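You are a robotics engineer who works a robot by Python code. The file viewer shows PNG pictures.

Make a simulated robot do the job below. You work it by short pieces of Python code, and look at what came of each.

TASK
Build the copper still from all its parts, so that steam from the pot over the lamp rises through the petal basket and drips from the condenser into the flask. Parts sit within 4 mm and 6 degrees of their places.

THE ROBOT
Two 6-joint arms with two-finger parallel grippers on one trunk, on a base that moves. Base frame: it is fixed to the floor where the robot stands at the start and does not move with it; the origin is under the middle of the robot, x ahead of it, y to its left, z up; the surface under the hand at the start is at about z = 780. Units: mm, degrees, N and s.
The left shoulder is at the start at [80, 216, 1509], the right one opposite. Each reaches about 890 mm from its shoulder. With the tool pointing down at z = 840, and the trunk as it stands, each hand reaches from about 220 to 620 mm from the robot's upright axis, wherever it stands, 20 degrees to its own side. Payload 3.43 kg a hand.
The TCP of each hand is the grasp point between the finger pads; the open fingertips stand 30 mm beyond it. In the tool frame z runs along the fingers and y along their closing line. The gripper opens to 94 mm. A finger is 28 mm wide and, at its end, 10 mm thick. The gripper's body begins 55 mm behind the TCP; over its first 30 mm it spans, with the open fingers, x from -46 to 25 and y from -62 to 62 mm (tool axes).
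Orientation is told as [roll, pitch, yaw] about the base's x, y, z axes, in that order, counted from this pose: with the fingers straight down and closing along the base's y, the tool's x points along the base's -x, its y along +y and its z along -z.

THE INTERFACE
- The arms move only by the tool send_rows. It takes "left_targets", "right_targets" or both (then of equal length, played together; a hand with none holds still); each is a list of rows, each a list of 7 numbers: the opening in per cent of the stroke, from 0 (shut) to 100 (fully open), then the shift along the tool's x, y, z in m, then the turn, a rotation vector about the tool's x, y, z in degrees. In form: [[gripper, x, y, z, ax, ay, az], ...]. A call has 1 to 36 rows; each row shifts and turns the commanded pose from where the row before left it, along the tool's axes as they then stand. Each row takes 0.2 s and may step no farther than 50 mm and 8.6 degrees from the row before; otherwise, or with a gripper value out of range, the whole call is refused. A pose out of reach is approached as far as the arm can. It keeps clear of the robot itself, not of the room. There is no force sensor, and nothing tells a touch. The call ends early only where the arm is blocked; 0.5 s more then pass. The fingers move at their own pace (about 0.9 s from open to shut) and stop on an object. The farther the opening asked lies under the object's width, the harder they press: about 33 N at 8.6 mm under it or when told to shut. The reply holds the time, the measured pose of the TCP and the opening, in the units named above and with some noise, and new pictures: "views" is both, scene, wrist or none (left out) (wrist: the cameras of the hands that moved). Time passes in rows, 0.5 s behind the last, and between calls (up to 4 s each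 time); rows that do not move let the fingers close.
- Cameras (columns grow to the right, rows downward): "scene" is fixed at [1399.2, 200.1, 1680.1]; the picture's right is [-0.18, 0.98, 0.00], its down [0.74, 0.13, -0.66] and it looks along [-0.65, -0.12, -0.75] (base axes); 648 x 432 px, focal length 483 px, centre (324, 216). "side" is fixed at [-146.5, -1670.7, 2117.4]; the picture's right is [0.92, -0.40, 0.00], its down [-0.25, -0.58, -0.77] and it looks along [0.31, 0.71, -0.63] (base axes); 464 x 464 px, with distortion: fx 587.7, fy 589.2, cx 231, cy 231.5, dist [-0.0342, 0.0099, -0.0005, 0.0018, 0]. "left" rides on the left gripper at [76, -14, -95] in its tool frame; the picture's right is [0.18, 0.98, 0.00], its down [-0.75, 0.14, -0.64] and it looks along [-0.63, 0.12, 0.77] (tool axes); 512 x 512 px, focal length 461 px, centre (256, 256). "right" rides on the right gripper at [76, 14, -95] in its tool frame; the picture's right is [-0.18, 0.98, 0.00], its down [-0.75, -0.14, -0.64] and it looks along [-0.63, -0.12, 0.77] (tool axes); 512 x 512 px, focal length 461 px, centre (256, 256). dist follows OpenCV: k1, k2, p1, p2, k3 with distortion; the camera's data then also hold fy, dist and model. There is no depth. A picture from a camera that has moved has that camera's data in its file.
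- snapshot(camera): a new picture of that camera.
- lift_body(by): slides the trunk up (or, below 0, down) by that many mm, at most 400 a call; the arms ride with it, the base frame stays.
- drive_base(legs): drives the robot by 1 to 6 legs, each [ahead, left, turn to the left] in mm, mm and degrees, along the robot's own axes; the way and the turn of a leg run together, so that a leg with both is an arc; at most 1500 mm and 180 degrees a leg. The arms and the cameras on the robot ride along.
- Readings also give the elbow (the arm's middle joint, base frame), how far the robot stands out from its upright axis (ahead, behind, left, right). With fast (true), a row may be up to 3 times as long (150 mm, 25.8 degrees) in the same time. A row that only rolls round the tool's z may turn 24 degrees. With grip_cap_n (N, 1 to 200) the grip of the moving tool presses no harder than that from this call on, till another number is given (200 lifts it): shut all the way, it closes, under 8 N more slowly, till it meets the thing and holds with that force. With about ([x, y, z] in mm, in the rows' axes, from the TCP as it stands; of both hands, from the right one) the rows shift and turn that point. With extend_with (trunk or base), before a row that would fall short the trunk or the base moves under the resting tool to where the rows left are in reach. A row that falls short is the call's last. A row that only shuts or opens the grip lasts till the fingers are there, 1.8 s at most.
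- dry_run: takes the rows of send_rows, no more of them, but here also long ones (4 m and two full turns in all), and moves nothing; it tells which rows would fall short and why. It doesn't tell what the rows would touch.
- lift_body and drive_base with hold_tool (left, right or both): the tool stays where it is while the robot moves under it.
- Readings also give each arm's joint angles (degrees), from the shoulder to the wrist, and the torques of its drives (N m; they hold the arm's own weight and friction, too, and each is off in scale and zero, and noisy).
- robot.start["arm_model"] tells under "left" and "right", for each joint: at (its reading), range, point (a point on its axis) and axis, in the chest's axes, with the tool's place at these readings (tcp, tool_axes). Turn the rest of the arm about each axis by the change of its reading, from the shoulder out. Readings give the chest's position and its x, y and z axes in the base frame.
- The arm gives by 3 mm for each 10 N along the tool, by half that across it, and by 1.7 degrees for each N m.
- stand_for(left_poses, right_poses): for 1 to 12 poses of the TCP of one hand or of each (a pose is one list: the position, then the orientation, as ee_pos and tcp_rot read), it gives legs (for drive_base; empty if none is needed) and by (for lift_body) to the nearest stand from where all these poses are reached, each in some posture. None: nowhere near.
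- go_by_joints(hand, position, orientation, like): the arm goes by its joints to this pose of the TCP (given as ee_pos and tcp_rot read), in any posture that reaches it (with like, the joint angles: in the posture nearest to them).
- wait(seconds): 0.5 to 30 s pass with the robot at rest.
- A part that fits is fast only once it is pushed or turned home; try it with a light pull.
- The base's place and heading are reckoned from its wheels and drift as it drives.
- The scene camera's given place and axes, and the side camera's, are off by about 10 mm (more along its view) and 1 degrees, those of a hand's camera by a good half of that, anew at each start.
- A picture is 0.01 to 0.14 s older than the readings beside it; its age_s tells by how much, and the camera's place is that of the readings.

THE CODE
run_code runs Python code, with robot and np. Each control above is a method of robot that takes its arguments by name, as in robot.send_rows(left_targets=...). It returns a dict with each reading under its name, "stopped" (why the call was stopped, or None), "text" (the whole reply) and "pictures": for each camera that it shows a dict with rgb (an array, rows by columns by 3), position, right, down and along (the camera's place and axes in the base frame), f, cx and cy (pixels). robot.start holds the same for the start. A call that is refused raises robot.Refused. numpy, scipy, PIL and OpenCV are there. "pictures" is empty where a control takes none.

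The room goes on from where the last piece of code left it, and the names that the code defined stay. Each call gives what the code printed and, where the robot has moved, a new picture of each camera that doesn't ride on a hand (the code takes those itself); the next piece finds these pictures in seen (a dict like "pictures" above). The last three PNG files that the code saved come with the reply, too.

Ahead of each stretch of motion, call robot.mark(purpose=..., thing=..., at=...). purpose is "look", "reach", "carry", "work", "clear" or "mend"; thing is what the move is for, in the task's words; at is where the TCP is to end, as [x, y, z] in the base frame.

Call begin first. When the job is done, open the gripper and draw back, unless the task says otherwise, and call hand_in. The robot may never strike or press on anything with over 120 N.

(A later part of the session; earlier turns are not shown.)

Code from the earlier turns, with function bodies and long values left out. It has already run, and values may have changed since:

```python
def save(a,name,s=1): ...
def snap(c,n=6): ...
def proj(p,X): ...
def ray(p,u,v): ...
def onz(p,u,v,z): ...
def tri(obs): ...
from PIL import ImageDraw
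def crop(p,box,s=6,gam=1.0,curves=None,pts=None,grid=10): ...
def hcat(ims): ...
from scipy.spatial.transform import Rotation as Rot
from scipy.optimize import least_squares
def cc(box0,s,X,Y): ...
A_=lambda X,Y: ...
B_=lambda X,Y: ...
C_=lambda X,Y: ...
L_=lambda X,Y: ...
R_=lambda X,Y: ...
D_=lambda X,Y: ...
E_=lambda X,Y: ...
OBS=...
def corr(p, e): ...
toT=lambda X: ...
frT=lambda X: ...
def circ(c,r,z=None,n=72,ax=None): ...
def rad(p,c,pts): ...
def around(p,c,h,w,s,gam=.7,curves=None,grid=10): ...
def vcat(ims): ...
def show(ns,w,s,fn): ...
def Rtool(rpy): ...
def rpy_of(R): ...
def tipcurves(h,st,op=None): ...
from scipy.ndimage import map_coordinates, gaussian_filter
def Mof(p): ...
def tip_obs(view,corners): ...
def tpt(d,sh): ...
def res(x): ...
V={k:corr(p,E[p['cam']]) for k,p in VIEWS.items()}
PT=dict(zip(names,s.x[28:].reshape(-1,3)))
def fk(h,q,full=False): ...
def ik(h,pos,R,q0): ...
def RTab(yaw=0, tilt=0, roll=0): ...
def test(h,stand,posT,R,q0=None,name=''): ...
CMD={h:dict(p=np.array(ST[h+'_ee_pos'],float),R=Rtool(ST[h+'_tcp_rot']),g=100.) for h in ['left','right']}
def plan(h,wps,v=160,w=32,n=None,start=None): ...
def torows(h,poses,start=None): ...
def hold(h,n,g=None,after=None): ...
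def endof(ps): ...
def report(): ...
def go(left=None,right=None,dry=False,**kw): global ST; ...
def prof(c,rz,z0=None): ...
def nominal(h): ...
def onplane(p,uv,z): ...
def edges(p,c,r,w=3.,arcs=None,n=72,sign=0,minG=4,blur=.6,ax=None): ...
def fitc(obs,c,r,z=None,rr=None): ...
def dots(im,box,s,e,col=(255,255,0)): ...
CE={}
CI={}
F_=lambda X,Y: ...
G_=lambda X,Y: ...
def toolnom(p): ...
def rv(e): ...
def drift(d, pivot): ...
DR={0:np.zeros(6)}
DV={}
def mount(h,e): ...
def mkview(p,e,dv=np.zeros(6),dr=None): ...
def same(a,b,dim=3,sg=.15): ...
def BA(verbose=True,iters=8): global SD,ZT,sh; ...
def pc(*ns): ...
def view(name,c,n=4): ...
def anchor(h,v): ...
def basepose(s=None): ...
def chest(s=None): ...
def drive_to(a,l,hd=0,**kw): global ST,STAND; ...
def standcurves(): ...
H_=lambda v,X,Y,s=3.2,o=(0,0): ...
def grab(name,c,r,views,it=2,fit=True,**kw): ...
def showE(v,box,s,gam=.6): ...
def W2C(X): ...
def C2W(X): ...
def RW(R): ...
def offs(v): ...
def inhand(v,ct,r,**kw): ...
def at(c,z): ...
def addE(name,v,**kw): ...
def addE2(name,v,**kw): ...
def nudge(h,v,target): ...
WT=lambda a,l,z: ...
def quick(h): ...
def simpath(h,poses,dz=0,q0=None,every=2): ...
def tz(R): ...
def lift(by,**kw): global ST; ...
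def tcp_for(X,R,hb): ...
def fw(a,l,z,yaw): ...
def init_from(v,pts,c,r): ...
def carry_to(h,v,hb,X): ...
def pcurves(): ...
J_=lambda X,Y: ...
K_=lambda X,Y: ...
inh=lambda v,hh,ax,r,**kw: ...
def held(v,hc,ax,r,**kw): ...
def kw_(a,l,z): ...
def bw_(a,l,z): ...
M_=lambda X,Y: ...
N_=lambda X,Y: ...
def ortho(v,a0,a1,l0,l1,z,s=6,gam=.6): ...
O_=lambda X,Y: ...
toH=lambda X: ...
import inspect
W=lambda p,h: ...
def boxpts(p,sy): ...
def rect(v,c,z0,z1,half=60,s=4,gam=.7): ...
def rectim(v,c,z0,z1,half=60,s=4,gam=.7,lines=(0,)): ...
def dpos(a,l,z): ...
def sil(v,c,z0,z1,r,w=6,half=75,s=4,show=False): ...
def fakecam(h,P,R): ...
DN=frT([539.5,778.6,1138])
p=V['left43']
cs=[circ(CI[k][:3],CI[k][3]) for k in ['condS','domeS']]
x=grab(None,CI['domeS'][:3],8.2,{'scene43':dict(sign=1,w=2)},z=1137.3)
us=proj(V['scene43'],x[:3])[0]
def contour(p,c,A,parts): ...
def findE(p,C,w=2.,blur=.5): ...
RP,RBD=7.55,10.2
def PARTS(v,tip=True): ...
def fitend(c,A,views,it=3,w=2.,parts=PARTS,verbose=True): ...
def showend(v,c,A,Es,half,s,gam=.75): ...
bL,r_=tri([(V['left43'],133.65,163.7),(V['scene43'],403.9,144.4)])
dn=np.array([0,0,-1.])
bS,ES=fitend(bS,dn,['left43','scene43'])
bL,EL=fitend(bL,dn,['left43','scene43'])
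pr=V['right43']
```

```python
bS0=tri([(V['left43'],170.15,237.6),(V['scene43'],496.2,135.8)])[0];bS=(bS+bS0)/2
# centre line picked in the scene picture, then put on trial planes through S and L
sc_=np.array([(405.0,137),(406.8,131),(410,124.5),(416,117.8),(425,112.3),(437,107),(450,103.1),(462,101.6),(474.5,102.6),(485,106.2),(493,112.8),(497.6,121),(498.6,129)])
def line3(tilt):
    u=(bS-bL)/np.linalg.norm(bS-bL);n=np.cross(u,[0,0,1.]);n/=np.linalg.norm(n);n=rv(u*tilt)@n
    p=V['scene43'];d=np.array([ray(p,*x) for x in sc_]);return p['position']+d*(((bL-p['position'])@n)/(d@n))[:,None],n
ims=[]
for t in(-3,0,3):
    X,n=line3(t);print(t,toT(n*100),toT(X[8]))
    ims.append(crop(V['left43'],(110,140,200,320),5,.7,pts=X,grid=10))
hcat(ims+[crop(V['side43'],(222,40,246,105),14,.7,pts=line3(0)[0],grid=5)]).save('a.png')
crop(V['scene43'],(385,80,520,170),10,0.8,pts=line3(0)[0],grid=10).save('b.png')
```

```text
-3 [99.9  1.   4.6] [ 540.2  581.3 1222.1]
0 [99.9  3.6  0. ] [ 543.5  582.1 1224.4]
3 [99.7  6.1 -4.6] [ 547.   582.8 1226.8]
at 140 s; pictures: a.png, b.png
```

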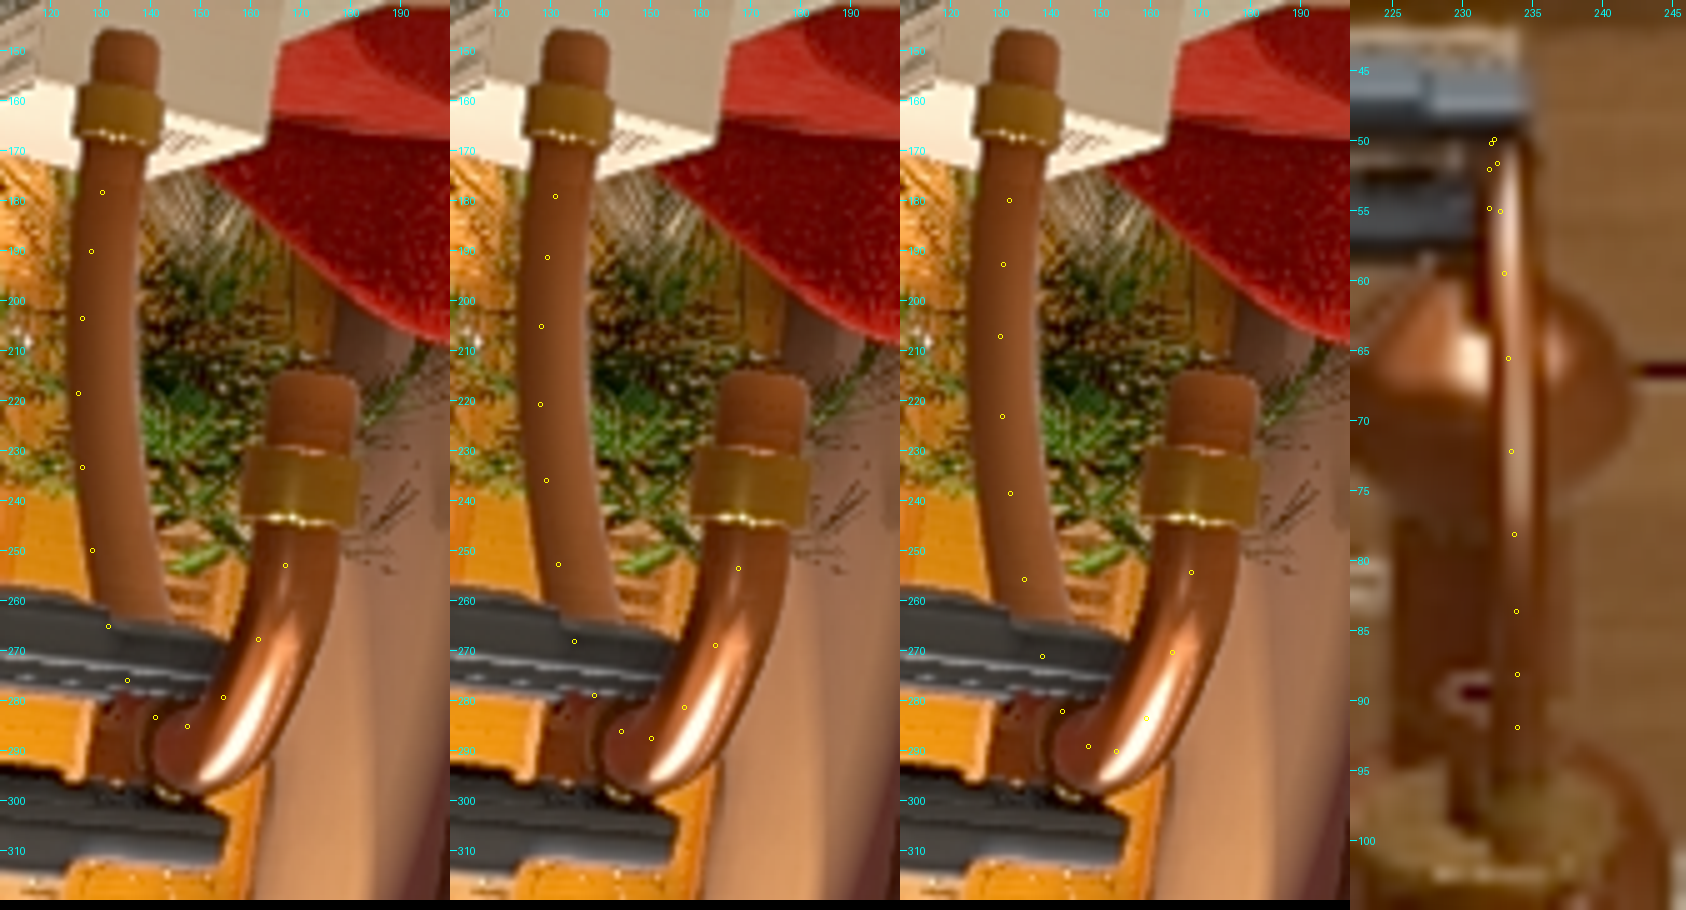

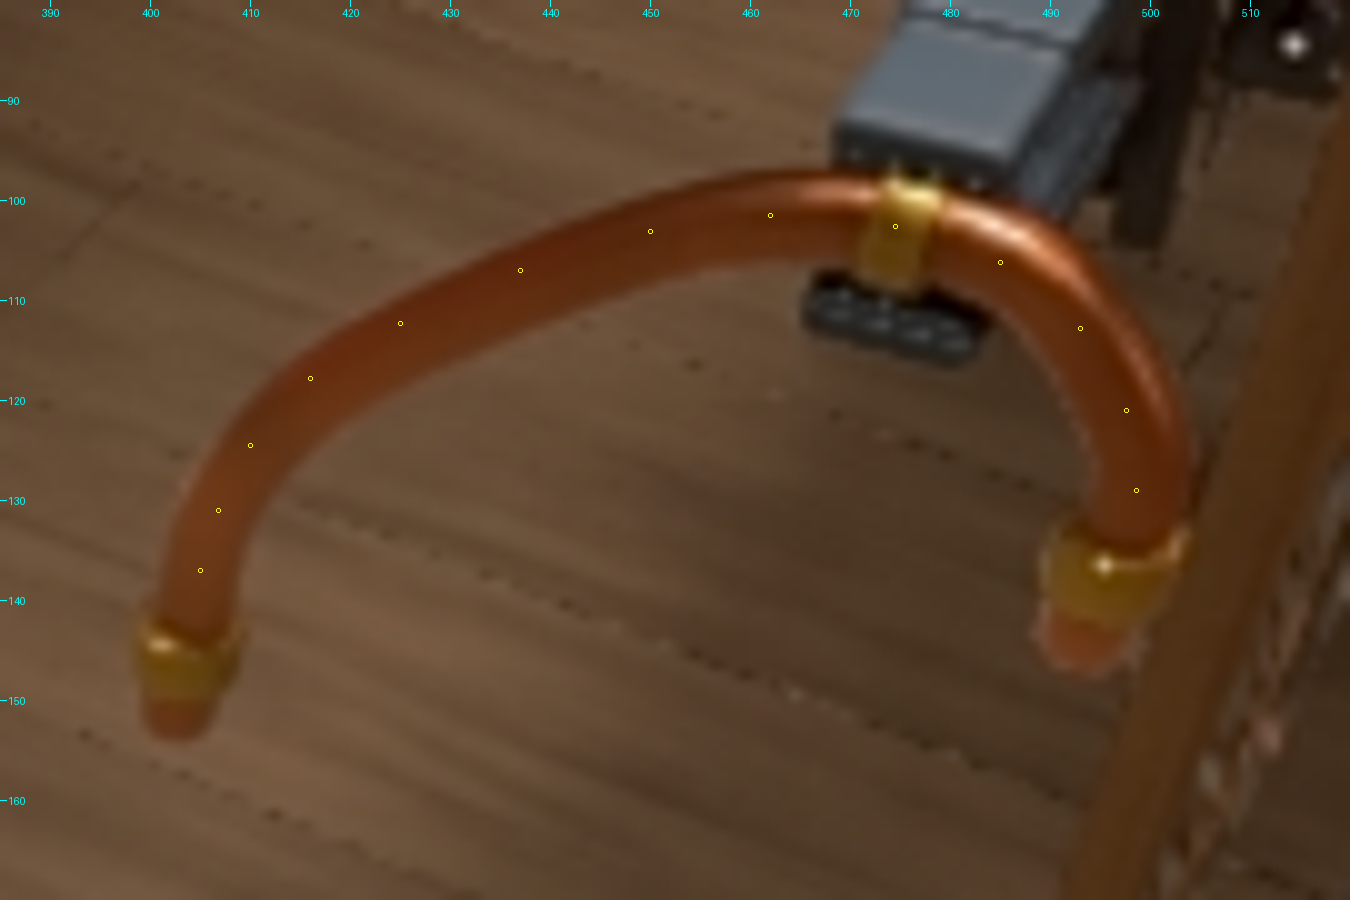

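```python
X3,n3=line3(3.1);pr=V['right43']
inH=lambda p,X:(np.asarray(X)-p['Tt'])@p['TR']
hS,hL,hN,hX=inH(pr,bS),inH(pr,bL),n3@pr['TR'],inH(pr,X3);print(hS,hL,hN*100,hX[8])
DN=PT['domeC'].copy();CS=CI['condS'][:3].copy()
def frame(u,n):
    u=u/np.linalg.norm(u);n=n-u*(n@u);n/=np.linalg.norm(n);return np.stack([u,n,np.cross(u,n)],1)
nT=np.cross(DN-CS,[0,0,1.]);nT/=np.linalg.norm(nT)
Rc=frame(DN-CS,nT)@frame(bS-bL,n3).T;print('turn',toT(np.degrees(Rot.from_matrix(Rc).as_rotvec())))
Rtrue=Rc@pr['TR'];Rd_=rv(DR[5][3:]);Rcmd=Rd_.T@Rc@Rd_@CMD['right']['R']
def ppos(h,da=0,dl=0):
    mid=(DN+CS)/2+[0,0,19.5+h]+frT([da,dl,0]);return nudge('right','right43',mid-Rtrue@((hS+hL)/2))
print(toT(ppos(5)),toT(CMD['right']['p']))
pP=plan('right',[(ppos(17,0,-30),Rcmd,None),(ppos(12,0,-4),None,None),(ppos(5),None,None)],v=95)
o=W2C(pr['Tt'])-CMD['right']['p']
for x in pP:
    R_=Rd_@x[1]@CMD['right']['R'].T@Rd_.T@pr['TR'];t=C2W(x[0]+o);print(toT(R_@hS+t-[0,0,19.5]),toT(R_@hL+t-[0,0,19.5]))
simpath('right',pP+[(ppos(-17),Rcmd,0),(ppos(-14,-70),Rcmd,0)],every=3);go(right=pP,dry=True)
```

```text
[-43.   54.   21.8] [117.9 128.5  22.5] [-2.3  4.  99.9] [ 1.4  0.1 24.9]
turn [ 0.5 -2.7 -3.5]
[ 507.3  730.5 1211.7] [ 513.4  582.5 1228.7]
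[ 541.5  634.7 1157.2] [ 546.9  480.1 1070.5]
[ 540.8  645.4 1157.2] [ 545.7  490.8 1070.4]
[ 539.9  663.1 1157.1] [ 544.   508.6 1070.2]
[ 539.3  680.7 1156.8] [ 542.5  526.4 1069.7]
[ 538.9  698.3 1156.3] [ 541.3  544.  1068.9]
[ 538.8  715.8 1155.5] [ 540.4  561.6 1068. ]
[ 539.   733.3 1154.6] [ 539.8  579.2 1066.9]
[ 539.4  750.8 1153.4] [ 539.5  596.8 1065.5]
[ 539.4  769.5 1150.5] [ 539.6  615.5 1062.6]
[ 539.4  776.7 1145.4] [ 539.6  622.7 1057.5]
[ 539.4  778.2 1141.6] [ 539.6  624.2 1053.8]
0 [ 513.   586.1 1228.7] [ -8.5 -13.8   0.  125.4 -22.2 -23.1 -64.6] err 0.0 dq 3 elb [   3.6  530.3 1145.5] wr [ 308.1  582.1 1228.3]
3 [ 509.2  632.5 1227.8] [-19.5 -12.4   0.  123.4 -48.5 -28.5 -40.6] err 0.0 dq 9 elb [  14.4  524.1 1144.3] wr [ 304.2  633.4 1223.6]
6 [ 507.1  685.5 1224.9] [-30.5  -8.8   0.  118.8 -65.9 -37.1 -25.6] err 0.0 dq 5 elb [  37.5  529.  1142.4] wr [ 302.3  692.1 1216.4]
9 [ 507.2  729.  1215.5] [-37.4  -5.    0.  113.1 -73.8 -42.9 -18.7] err 0.0 dq 2 elb [  57.5  542.1 1142. ] wr [ 302.6  737.3 1205.7]
12 [ 437.3  731.2 1192.7] [-47.  -13.5   0.  116.9 -82.5 -51.   -9.8] err 0.0 dq 9 elb [  21.1  502.7 1145.2] wr [ 232.6  739.5 1183. ]
11 rows: every row is in reach
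at 140 s; pictures: scene, side
```

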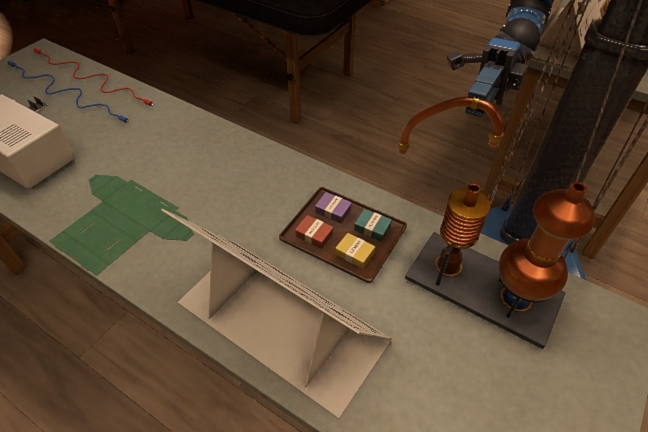

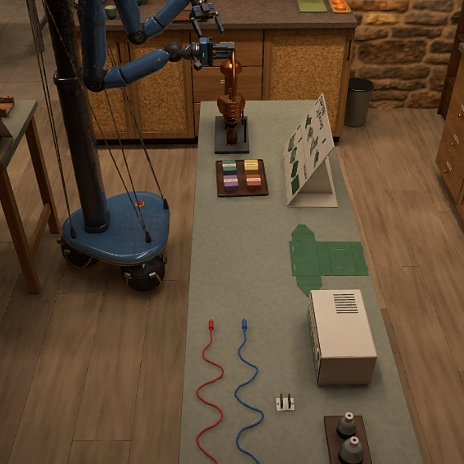

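```python
robot.mark(purpose='carry',thing='swan-neck pipe',at=[float(x) for x in ppos(-13.5)])
go(right=pP);quick('right')
def look(i):
    view('left%d'%i,'left',8);view('scene%d'%i,'scene',8);view('side%d'%i,'side',4);view('right%d'%i,'right',4)
look(44)
pr=V['right44'];print('pred tips',toT(W(pr,hS)-[0,0,19.5]),toT(W(pr,hL)-[0,0,19.5]))
p=V['left44']
hcat([crop(p,(160,70,215,140),12,.8,grid=5),crop(p,(235,145,310,240),9,.8,grid=5)]).save('a.png')
hcat([crop(V['scene44'],(460,160,492,200),20,.7,grid=5),crop(V['scene44'],(566,158,598,198),20,.7,grid=5)]).save('b.png')
hcat([crop(p,(0,0,512,512),1.6,.8,grid=50),crop(pr,(0,0,512,512),1.6,.8,grid=50)]).save('c.png')
```

```text
left T [ 441.9  919.5 1192.5] meas-cmd [-0.   1.  -2.8] rot [-0.4 -0.3  0.2] open 94.0 q [13.7, 6.4, 0.0, 124.2, 50.9, -108.8, -52.1]
right T [ 509.6  731.9 1208.1] meas-cmd [ 2.3  1.3 -3.6] rot [-0.5  0.6  0.4] open 20.4 q [-37.4, -4.8, 0.0, 112.0, -73.7, -42.5, -18.7]
t 142.6 base [263.9, 707.8, -21.5] chest [263.4, 705.7, 1506.1] stopped None
right lag [ 2.5  1.7 -3.5] true [ 514.6  731.6 1208. ] tq [-1.42, 7.74, 0.82, 7.85, -0.84, 0.73, -0.21]
pred tips [ 539.2  778.5 1139.2] [ 539.7  624.4 1051.5]
at 143 s; pictures: scene, side, a.png, b.png, c.png
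```

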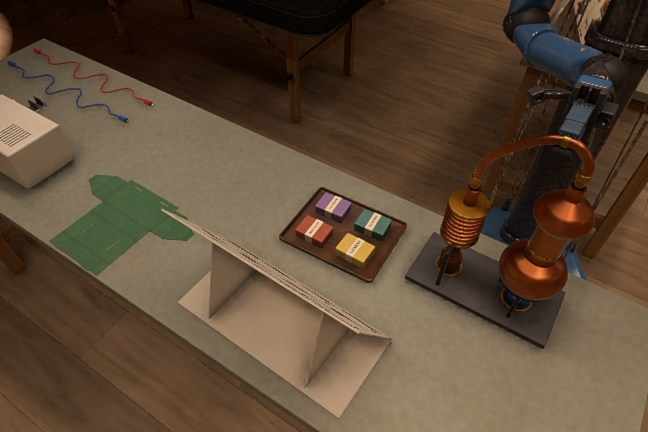

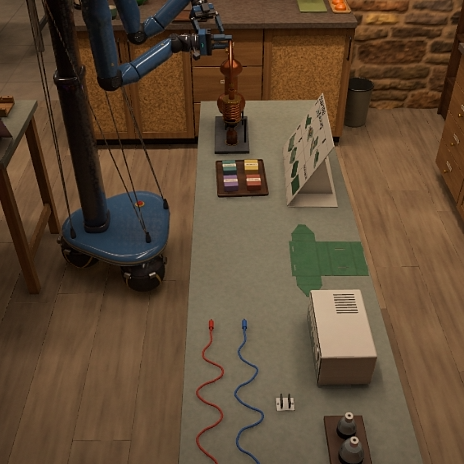

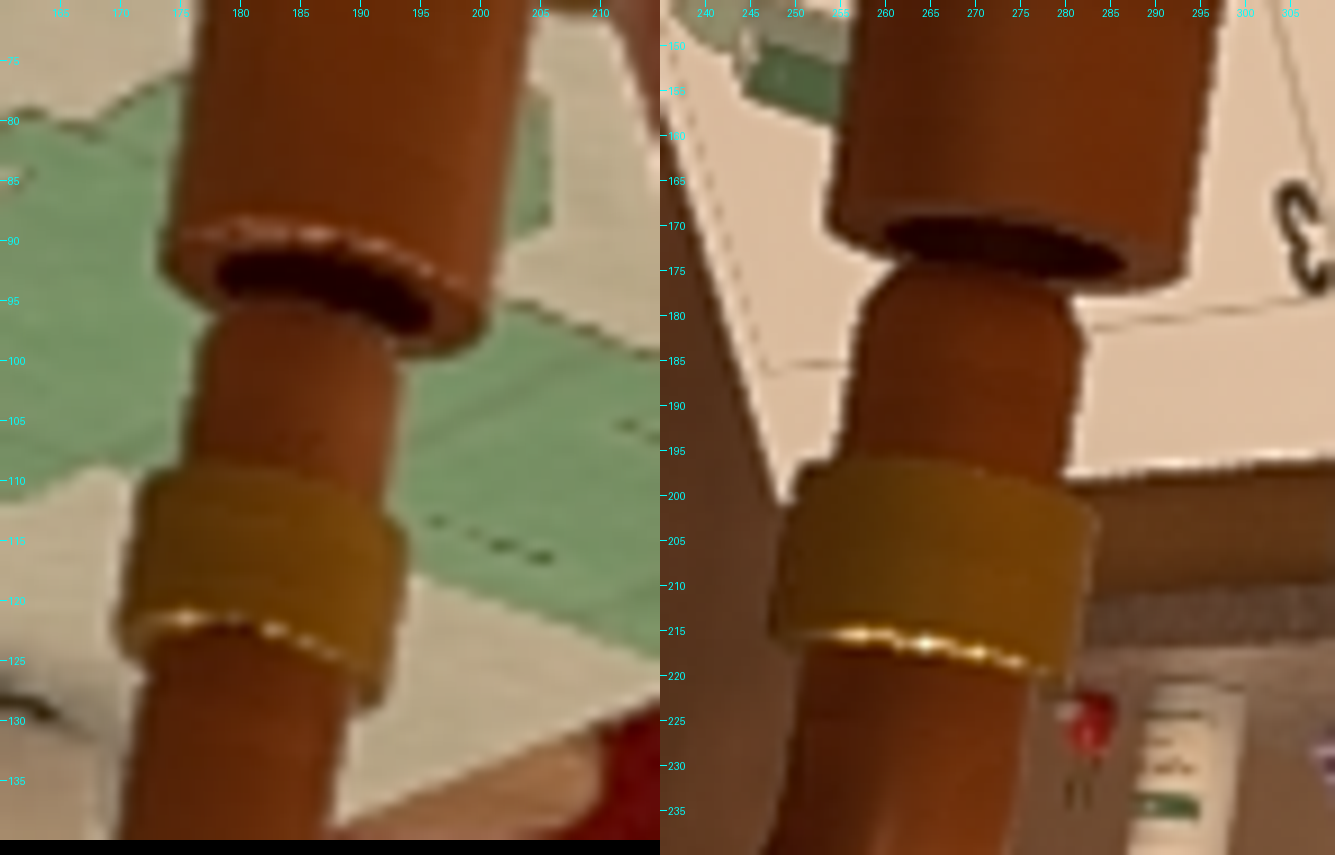

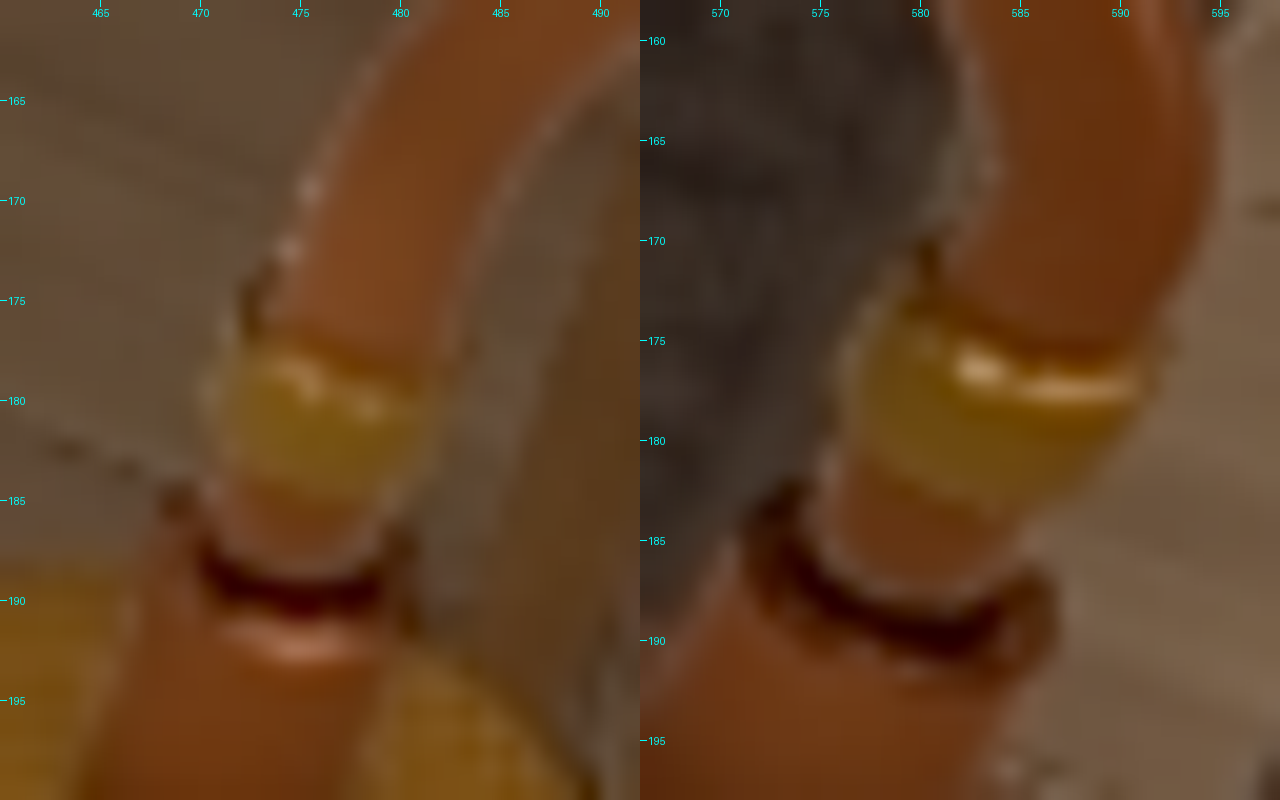

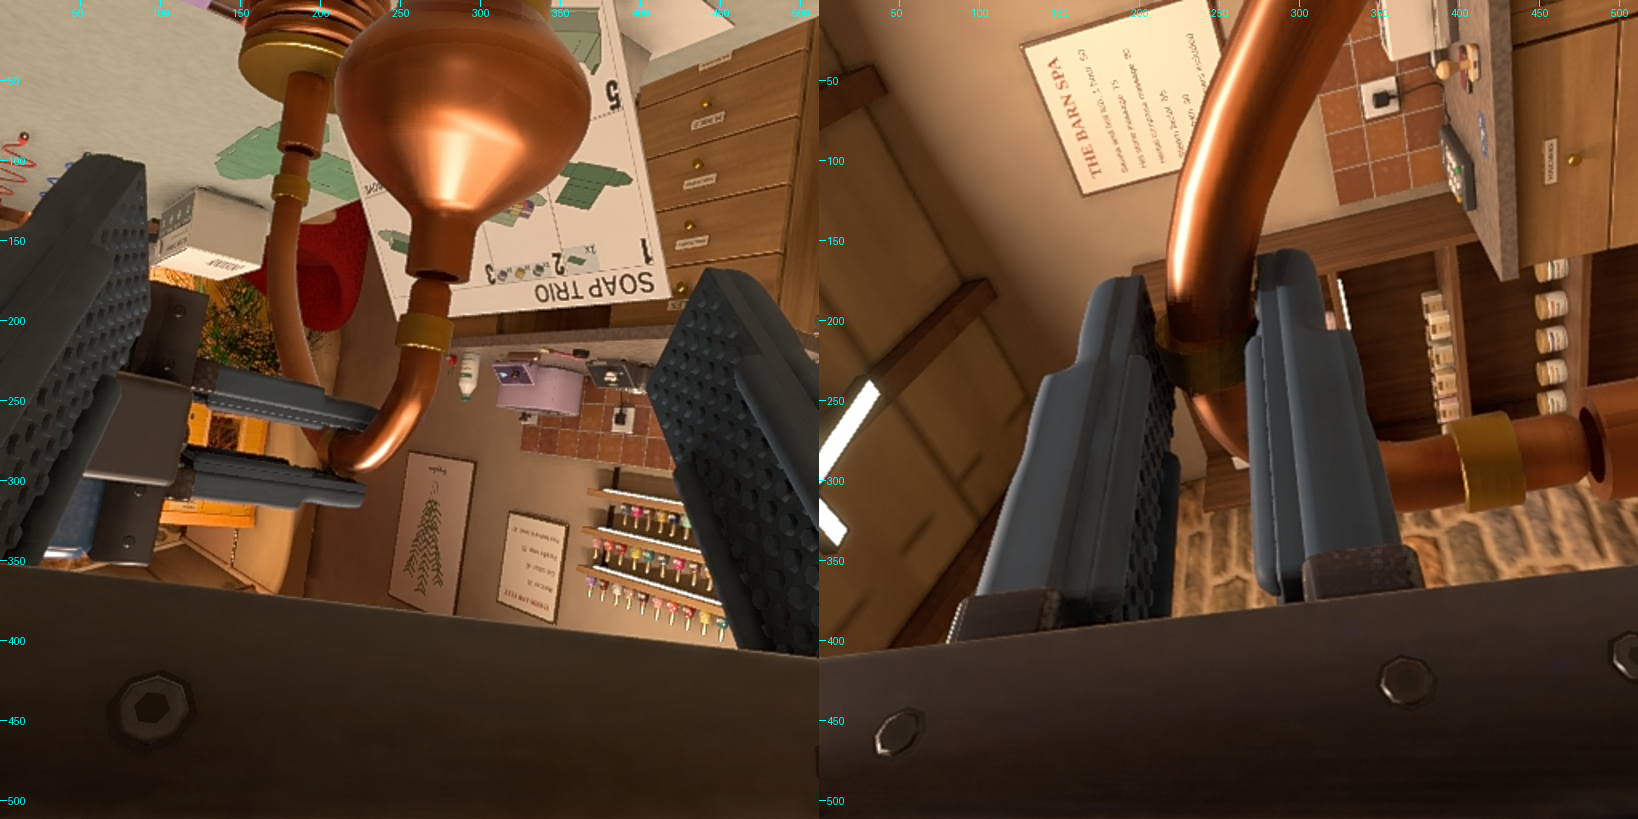

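```python
def lateral(v,c,A,parts,w=2.):
    """sideways offset (mm) of coaxial cylinders from the axis through c, as this camera sees it"""
    p=V[v];d=c-p['position'];d/=np.linalg.norm(d);e=np.cross(A,d);e/=np.linalg.norm(e);x=0
    for i in range(2):
        Es=findE(p,contour(p,c+x*e,A,parts),w)
        s=least_squares(lambda y:[(proj(p,X+y[0]*e)[0]-u)@m+y[1] for X,m,u in Es],[0,0],loss='soft_l1',f_scale=.3);x+=s.x[0]
    return x,e,np.median(abs(s.fun)),len(Es)
def relerr(i,h,vs=('left','scene','right')):
    out={}
    for nm,c in(('S',DN),('L',CS)):
        rows=[];b=[]
        for cam in vs:
            if cam=='right' and nm=='L':continue
            v=cam+str(i);w={'left':3,'scene':1.8,'right':8}[cam]
            x0,e,r0,n0=lateral(v,c,dn,[('side',.8,3.5 if cam=='right' else 16,12.1,12)],w)
            x1,e,r1,n1=lateral(v,c+[0,0,19.5+h],dn,[('side',-4.5,4.5,RBD,8)]+([('side',9 if cam!='scene' else 12,min(16,h+17),RP,8)] if h>-4 else [])+([('side',-14,-9,RP,5)] if h<=-4 else []),w)
            print(nm,v,'e',np.round(toT(e*100)/100,2)[:2],'socket %.2f (%.2f,%d) pipe %.2f (%.2f,%d) diff %.2f'%(x0,r0,n0,x1,r1,n1,x1-x0))
            wt={'left':1,'scene':.6,'right':1}[cam];rows.append(toT(e*1e3)[:2]/1e3*wt);b.append((x1-x0)*wt)
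        out[nm]=np.linalg.lstsq(np.array(rows),np.array(b),rcond=None)[0];print(nm,'pipe - socket (a,l)',np.round(out[nm],2))
    return out
er=relerr(44,2.5)
cS,ES=fitend(DN+[0,0,22],dn,['left44','scene44']);cL,EL=fitend(CS+[0,0,22],dn,['left44','scene44'])
print(toT(cS-DN),toT(cL-CS))
crop(V['right44'],(400,220,512,330),8,.8,grid=10).save('a.png')
```

```text
S left44 e [-0.8 -0.6] socket 1.06 (0.16,24) pipe -0.23 (0.00,1) diff -1.29
S scene44 e [0.1 1. ] socket -0.69 (0.26,24) pipe -1.94 (0.16,29) diff -1.25
S right44 e [ 0.7 -0.7] socket 1.12 (0.22,24) pipe 1.21 (0.30,32) diff 0.09
S pipe - socket (a,l) [0.9 0.2]
L left44 e [-0.9 -0.4] socket 0.01 (0.24,24) pipe 2.21 (0.15,32) diff 2.19
L scene44 e [-0.2  1. ] socket 0.46 (0.38,17) pipe -0.58 (0.52,31) diff -1.05
L pipe - socket (a,l) [-1.8 -1.4]
['left44', 'scene44'] [ 538.4  776.5 1159.1] res 0.42 {'left44': 12, 'scene44': 35}
['left44', 'scene44'] [ 537.9  622.4 1071.4] res 0.30 {'left44': 33, 'scene44': 38}
[-1.1 -1.9 22.4] [-1.7 -1.6 22.8]
at 143 s; pictures: a.png
```

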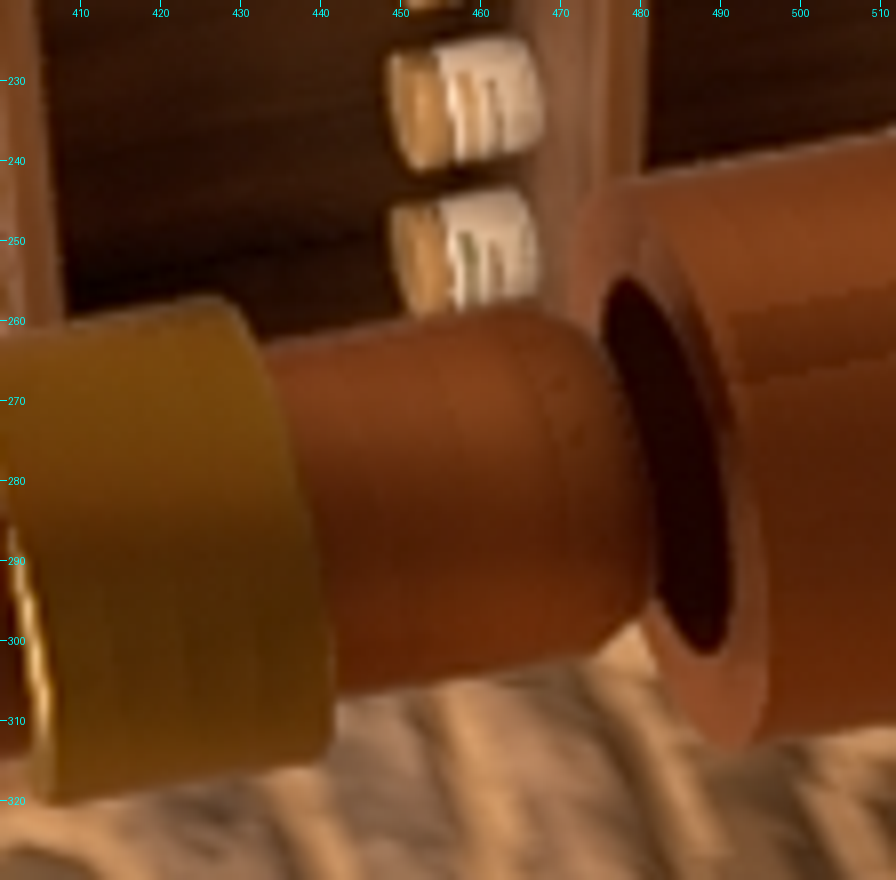

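```python
src=inspect.getsource(relerr).replace("w={'left':3,'scene':1.8,'right':8}[cam]","w={'left':6.5 if nm=='S' else 4,'scene':2.2,'right':8}[cam]")
exec(src)
er=relerr(44,2.5)
hcat([rectim('left44',DN,1110,1180,25,9,lines=(0,-12,12)),rectim('scene44',DN,1110,1180,25,9,lines=(0,-12,12)),rectim('left44',CS,1022,1092,25,9,lines=(0,-12,12)),rectim('scene44',CS,1022,1092,25,9,lines=(0,-12,12))]).save('a.png')
```

```text
S left44 e [-0.8 -0.6] socket 1.06 (0.16,24) pipe 2.47 (0.18,32) diff 1.41
S scene44 e [0.1 1. ] socket -0.68 (0.26,24) pipe -1.97 (0.19,30) diff -1.29
S right44 e [ 0.7 -0.7] socket 1.12 (0.22,24) pipe 1.21 (0.30,32) diff 0.09
S pipe - socket (a,l) [-1.  -1.1]
L left44 e [-0.9 -0.4] socket 0.01 (0.24,24) pipe 2.21 (0.16,32) diff 2.19
L scene44 e [-0.2  1. ] socket 0.22 (0.30,15) pipe -0.48 (0.60,32) diff -0.70
L pipe - socket (a,l) [-1.9 -1. ]
at 143 s; pictures: a.png
```

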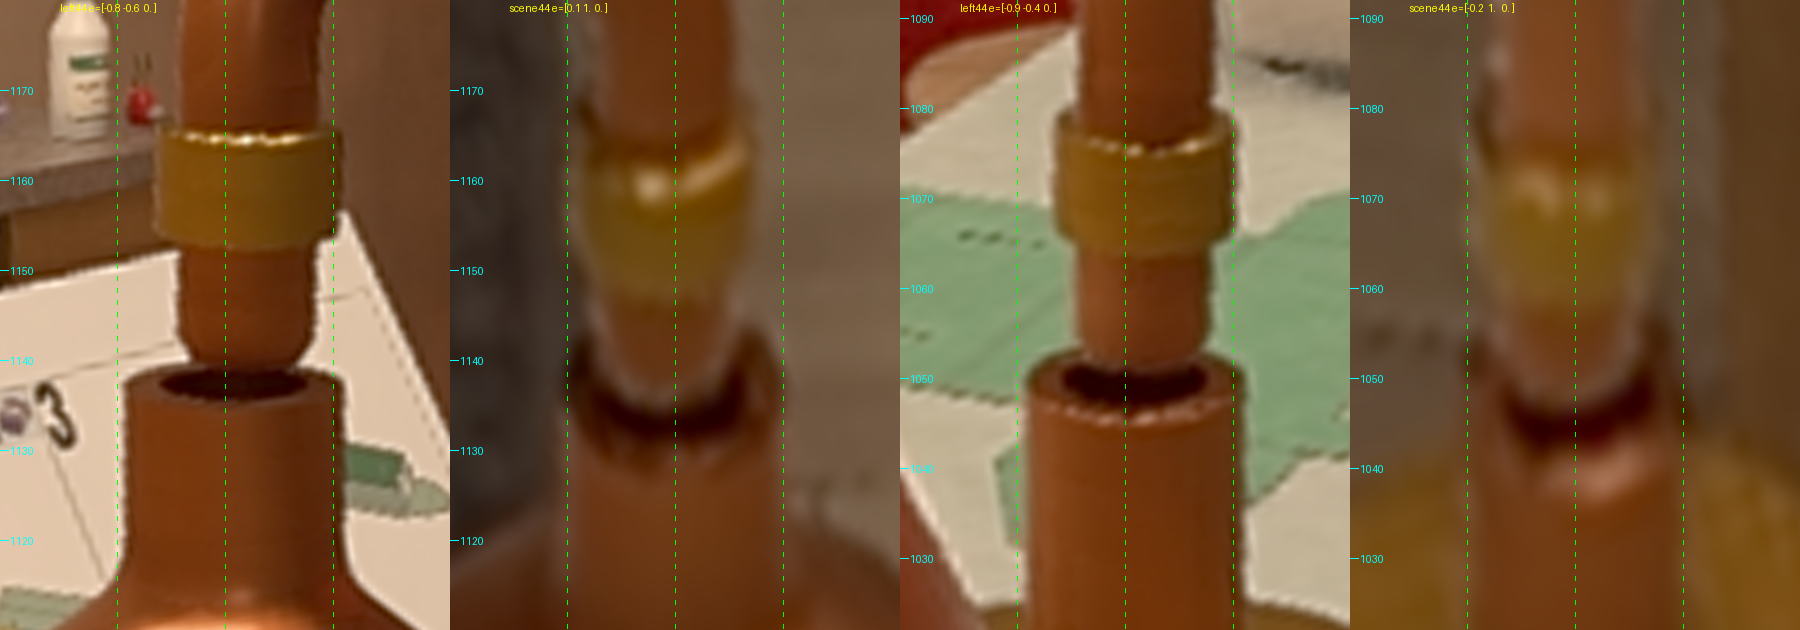

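```python
def sil2(v,c,z0,z1,r,w=4):
    im,xs,zs,e=rect(v,c,z0,z1,25,10,1.0);pr_=im.mean(0);px=np.linalg.norm(np.array(c[:3])-V[v]['position'])/V[v]['f']
    n=max(2,int(round(px*10*.6)));g=np.zeros(len(xs));g[n:-n]=np.linalg.norm(pr_[2*n:]-pr_[:-2*n],axis=1);out=[]
    for sg in(-1,1):
        m=np.where(abs(xs-sg*r)<w)[0];i=m[np.argmax(g[m])];j=np.arange(i-2*n,i+2*n+1);ww=np.clip(g[j]-.6*g[i],0,None);out.append(xs[j]@ww/ww.sum())
    return np.round([(out[0]+out[1])/2,(out[1]-out[0])/2],2).tolist()
for v in('left44','scene44'):
    print(v,'S sock',sil2(v,DN,1120,1134,12),'spig',sil2(v,DN,1144,1150,7.5),'band',sil2(v,DN,1155,1163,10.2),'above',sil2(v,DN,1169,1174,7.5))
    print(v,'L sock',sil2(v,CS,1030,1046,12),'spig',sil2(v,CS,1055,1063,7.5),'band',sil2(v,CS,1067,1076,10.2),'above',sil2(v,CS,1083,1090,7.5))
Es=findE(V['left44'],contour(V['left44'],CS,dn,[('side',.8,16,12.1,12)]),4)
print([round(float((u-proj(V['left44'],X)[0])@m),2) for X,m,u in Es])
print(lateral('left44',CS,dn,[('side',.8,16,12.1,12)],4))
```

```text
left44 S sock [1.05, 12.28] spig [2.44, 7.79] band [2.47, 10.43] above [2.82, 7.62]
left44 L sock [1.18, 12.14] spig [2.13, 7.58] band [2.24, 10.19] above [2.46, 7.61]
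scene44 S sock [-0.81, 12.19] spig [-2.01, 7.76] band [-1.71, 10.67] above [-2.67, 9.44]
scene44 L sock [0.55, 11.54] spig [-0.45, 8.26] band [-1.04, 9.42] above [-1.16, 8.08]
[-1.32, 1.83, -1.27, 1.27, -1.28, 1.45, -0.9, 1.58, -1.04, 1.48, 2.8, 1.22, 2.6, 1.4, 2.36, 1.59, 2.14, 1.69, 1.87, 1.31, 1.61, 1.34, 1.39, 1.54]
(np.float64(0.012737777657090752), array([-1.,  0.,  0.]), np.float64(0.23769894800275515), 24)
at 143 s; pictures: none, as the robot has not moved
```

```python
q0=CMD['right']['p'].copy();cor=frT([.75,1.2,0])
robot.mark(purpose='carry',thing='swan-neck pipe',at=[float(x) for x in q0+cor+[0,0,-18]])
go(right=plan('right',[(q0+cor+[0,0,-1],None,None),(q0+cor+[0,0,-11],None,None)],v=14,n=5));quick('right')
look(45)
hcat([rectim('left45',DN,1110,1180,25,9,lines=(0,-12,12)),rectim('scene45',DN,1110,1180,25,9,lines=(0,-12,12)),rectim('left45',CS,1022,1092,25,9,lines=(0,-12,12)),rectim('scene45',CS,1022,1092,25,9,lines=(0,-12,12))]).save('a.png')
hcat([crop(V['right44'],(200,150,512,340),3,.8,grid=0),crop(V['right45'],(200,150,512,340),3,.8,grid=0)]).save('b.png')
```

```text
left T [ 441.9  919.7 1192.4] meas-cmd [-0.   1.2 -2.9] rot [-0.4 -0.3  0.2] open 94.0 q [13.7, 6.4, 0.0, 124.2, 50.9, -108.8, -52.1]
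right T [ 509.9  734.5 1197.3] meas-cmd [ 1.9  2.7 -3.4] rot [-0.5  0.6  0.3] open 20.4 q [-37.6, -4.9, 0.0, 110.2, -75.8, -42.2, -15.9]
t 144.0 base [264.0, 707.8, -21.5] chest [263.5, 705.9, 1506.1] stopped None
right lag [ 2.4  2.8 -3. ] true [ 515.2  734.  1197.5] tq [-1.93, 8.99, 0.87, 7.21, -0.93, 0.58, -0.12]
at 144 s; pictures: scene, side, a.png, b.png
```

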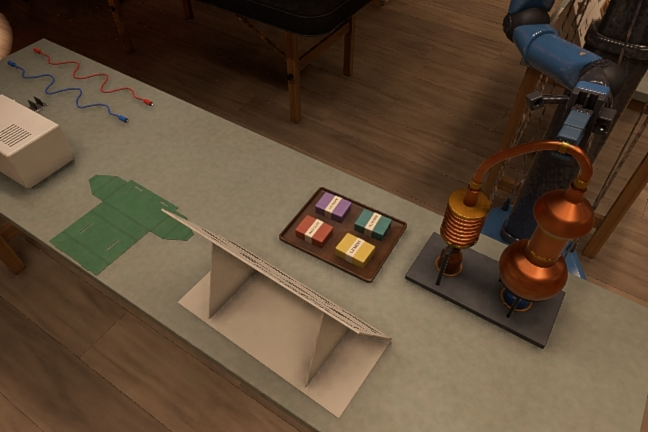

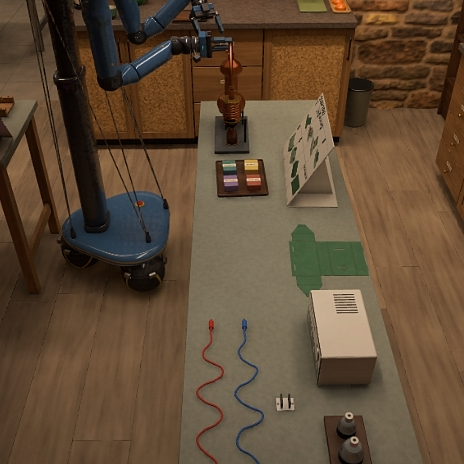

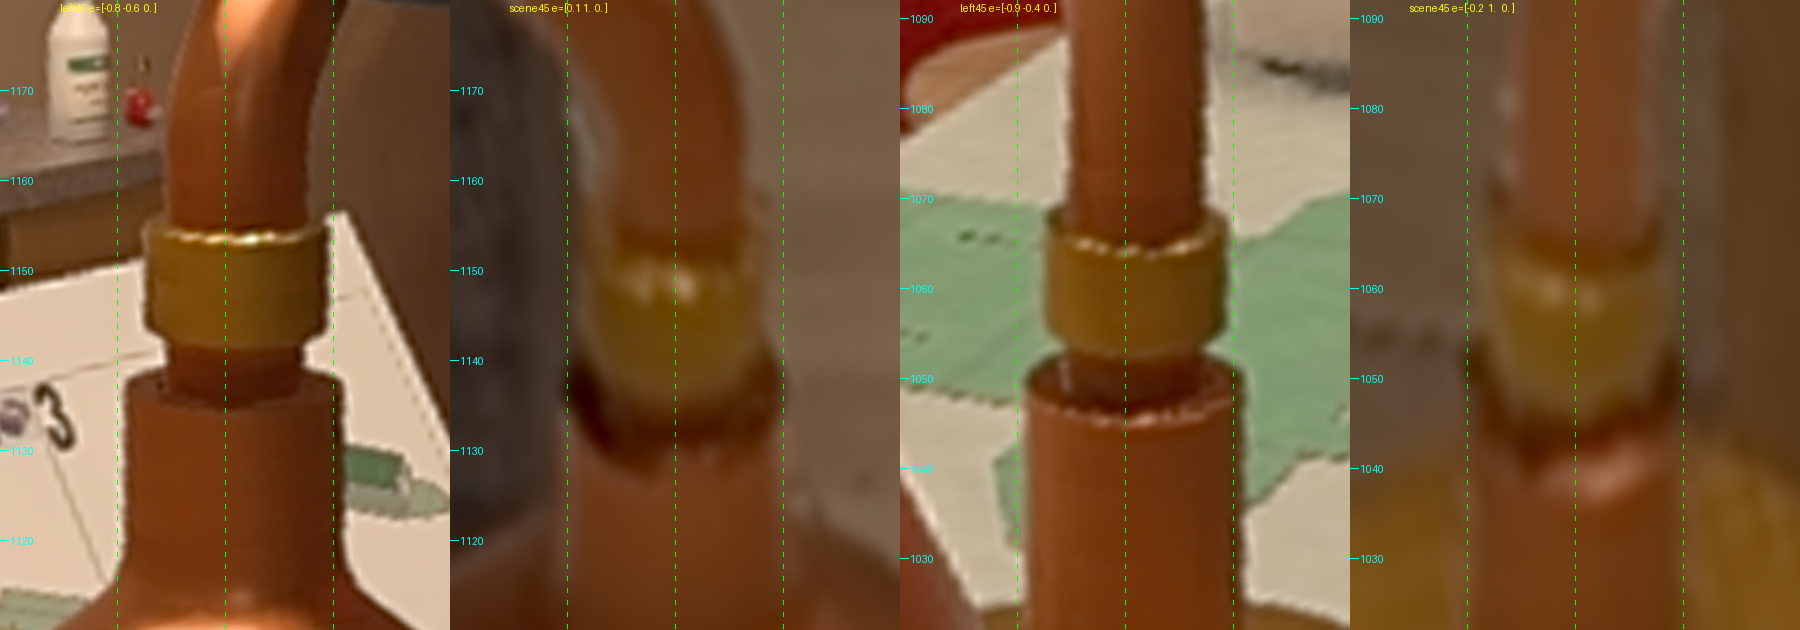

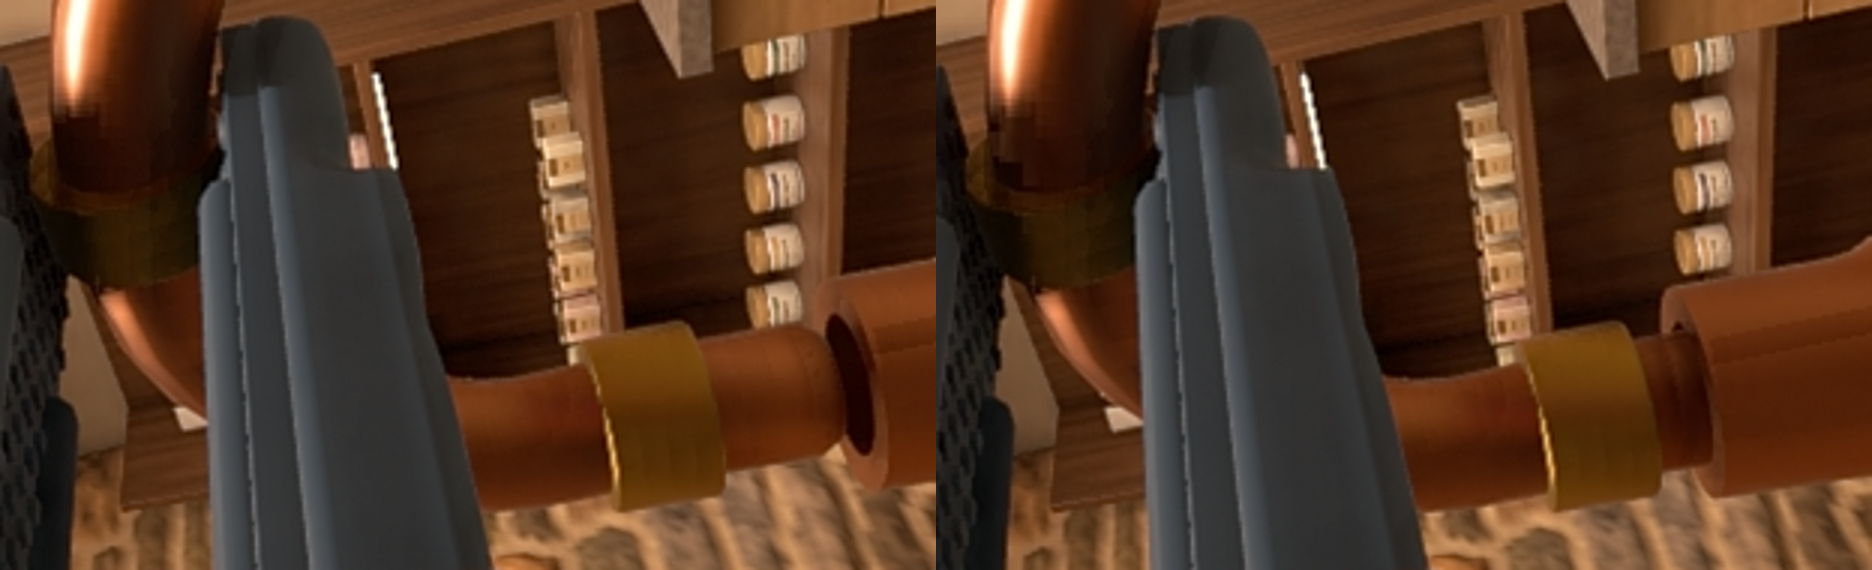

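```python
robot.mark(purpose='work',thing='swan-neck pipe',at=[float(x) for x in q0+cor+[0,0,-20]])
go(right=plan('right',[(q0+cor+[0,0,-20],None,None)],v=14,n=4));quick('right')
look(46)
hcat([rectim('left46',DN,1110,1180,25,9,lines=(0,-12,12)),rectim('scene46',DN,1110,1180,25,9,lines=(0,-12,12)),rectim('left46',CS,1022,1092,25,9,lines=(0,-12,12)),rectim('scene46',CS,1022,1092,25,9,lines=(0,-12,12))]).save('a.png')
hcat([crop(V['right45'],(200,150,512,340),3,.8,grid=0),crop(V['right46'],(200,150,512,340),3,.8,grid=0)]).save('b.png')
```

```text
left T [ 442.6  919.7 1192.4] meas-cmd [ 0.6  1.2 -2.9] rot [-0.4 -0.3  0.2] open 94.0 q [13.7, 6.4, 0.0, 124.1, 50.9, -108.8, -52.2]
right T [ 509.5  733.8 1191.4] meas-cmd [ 1.4  2.  -0.3] rot [-0.5  0.4  0.3] open 20.4 q [-37.6, -5.0, 0.0, 109.0, -77.8, -41.8, -13.5]
t 145.0 base [264.0, 707.8, -21.5] chest [262.9, 706.8, 1505.8] stopped None
right lag [ 1.4  2.5 -0.3] true [ 514.2  733.6 1191.3] tq [-1.03, 5.82, 0.83, 5.08, -0.13, 0.14, -0.17]
at 145 s; pictures: scene, side, a.png, b.png
```

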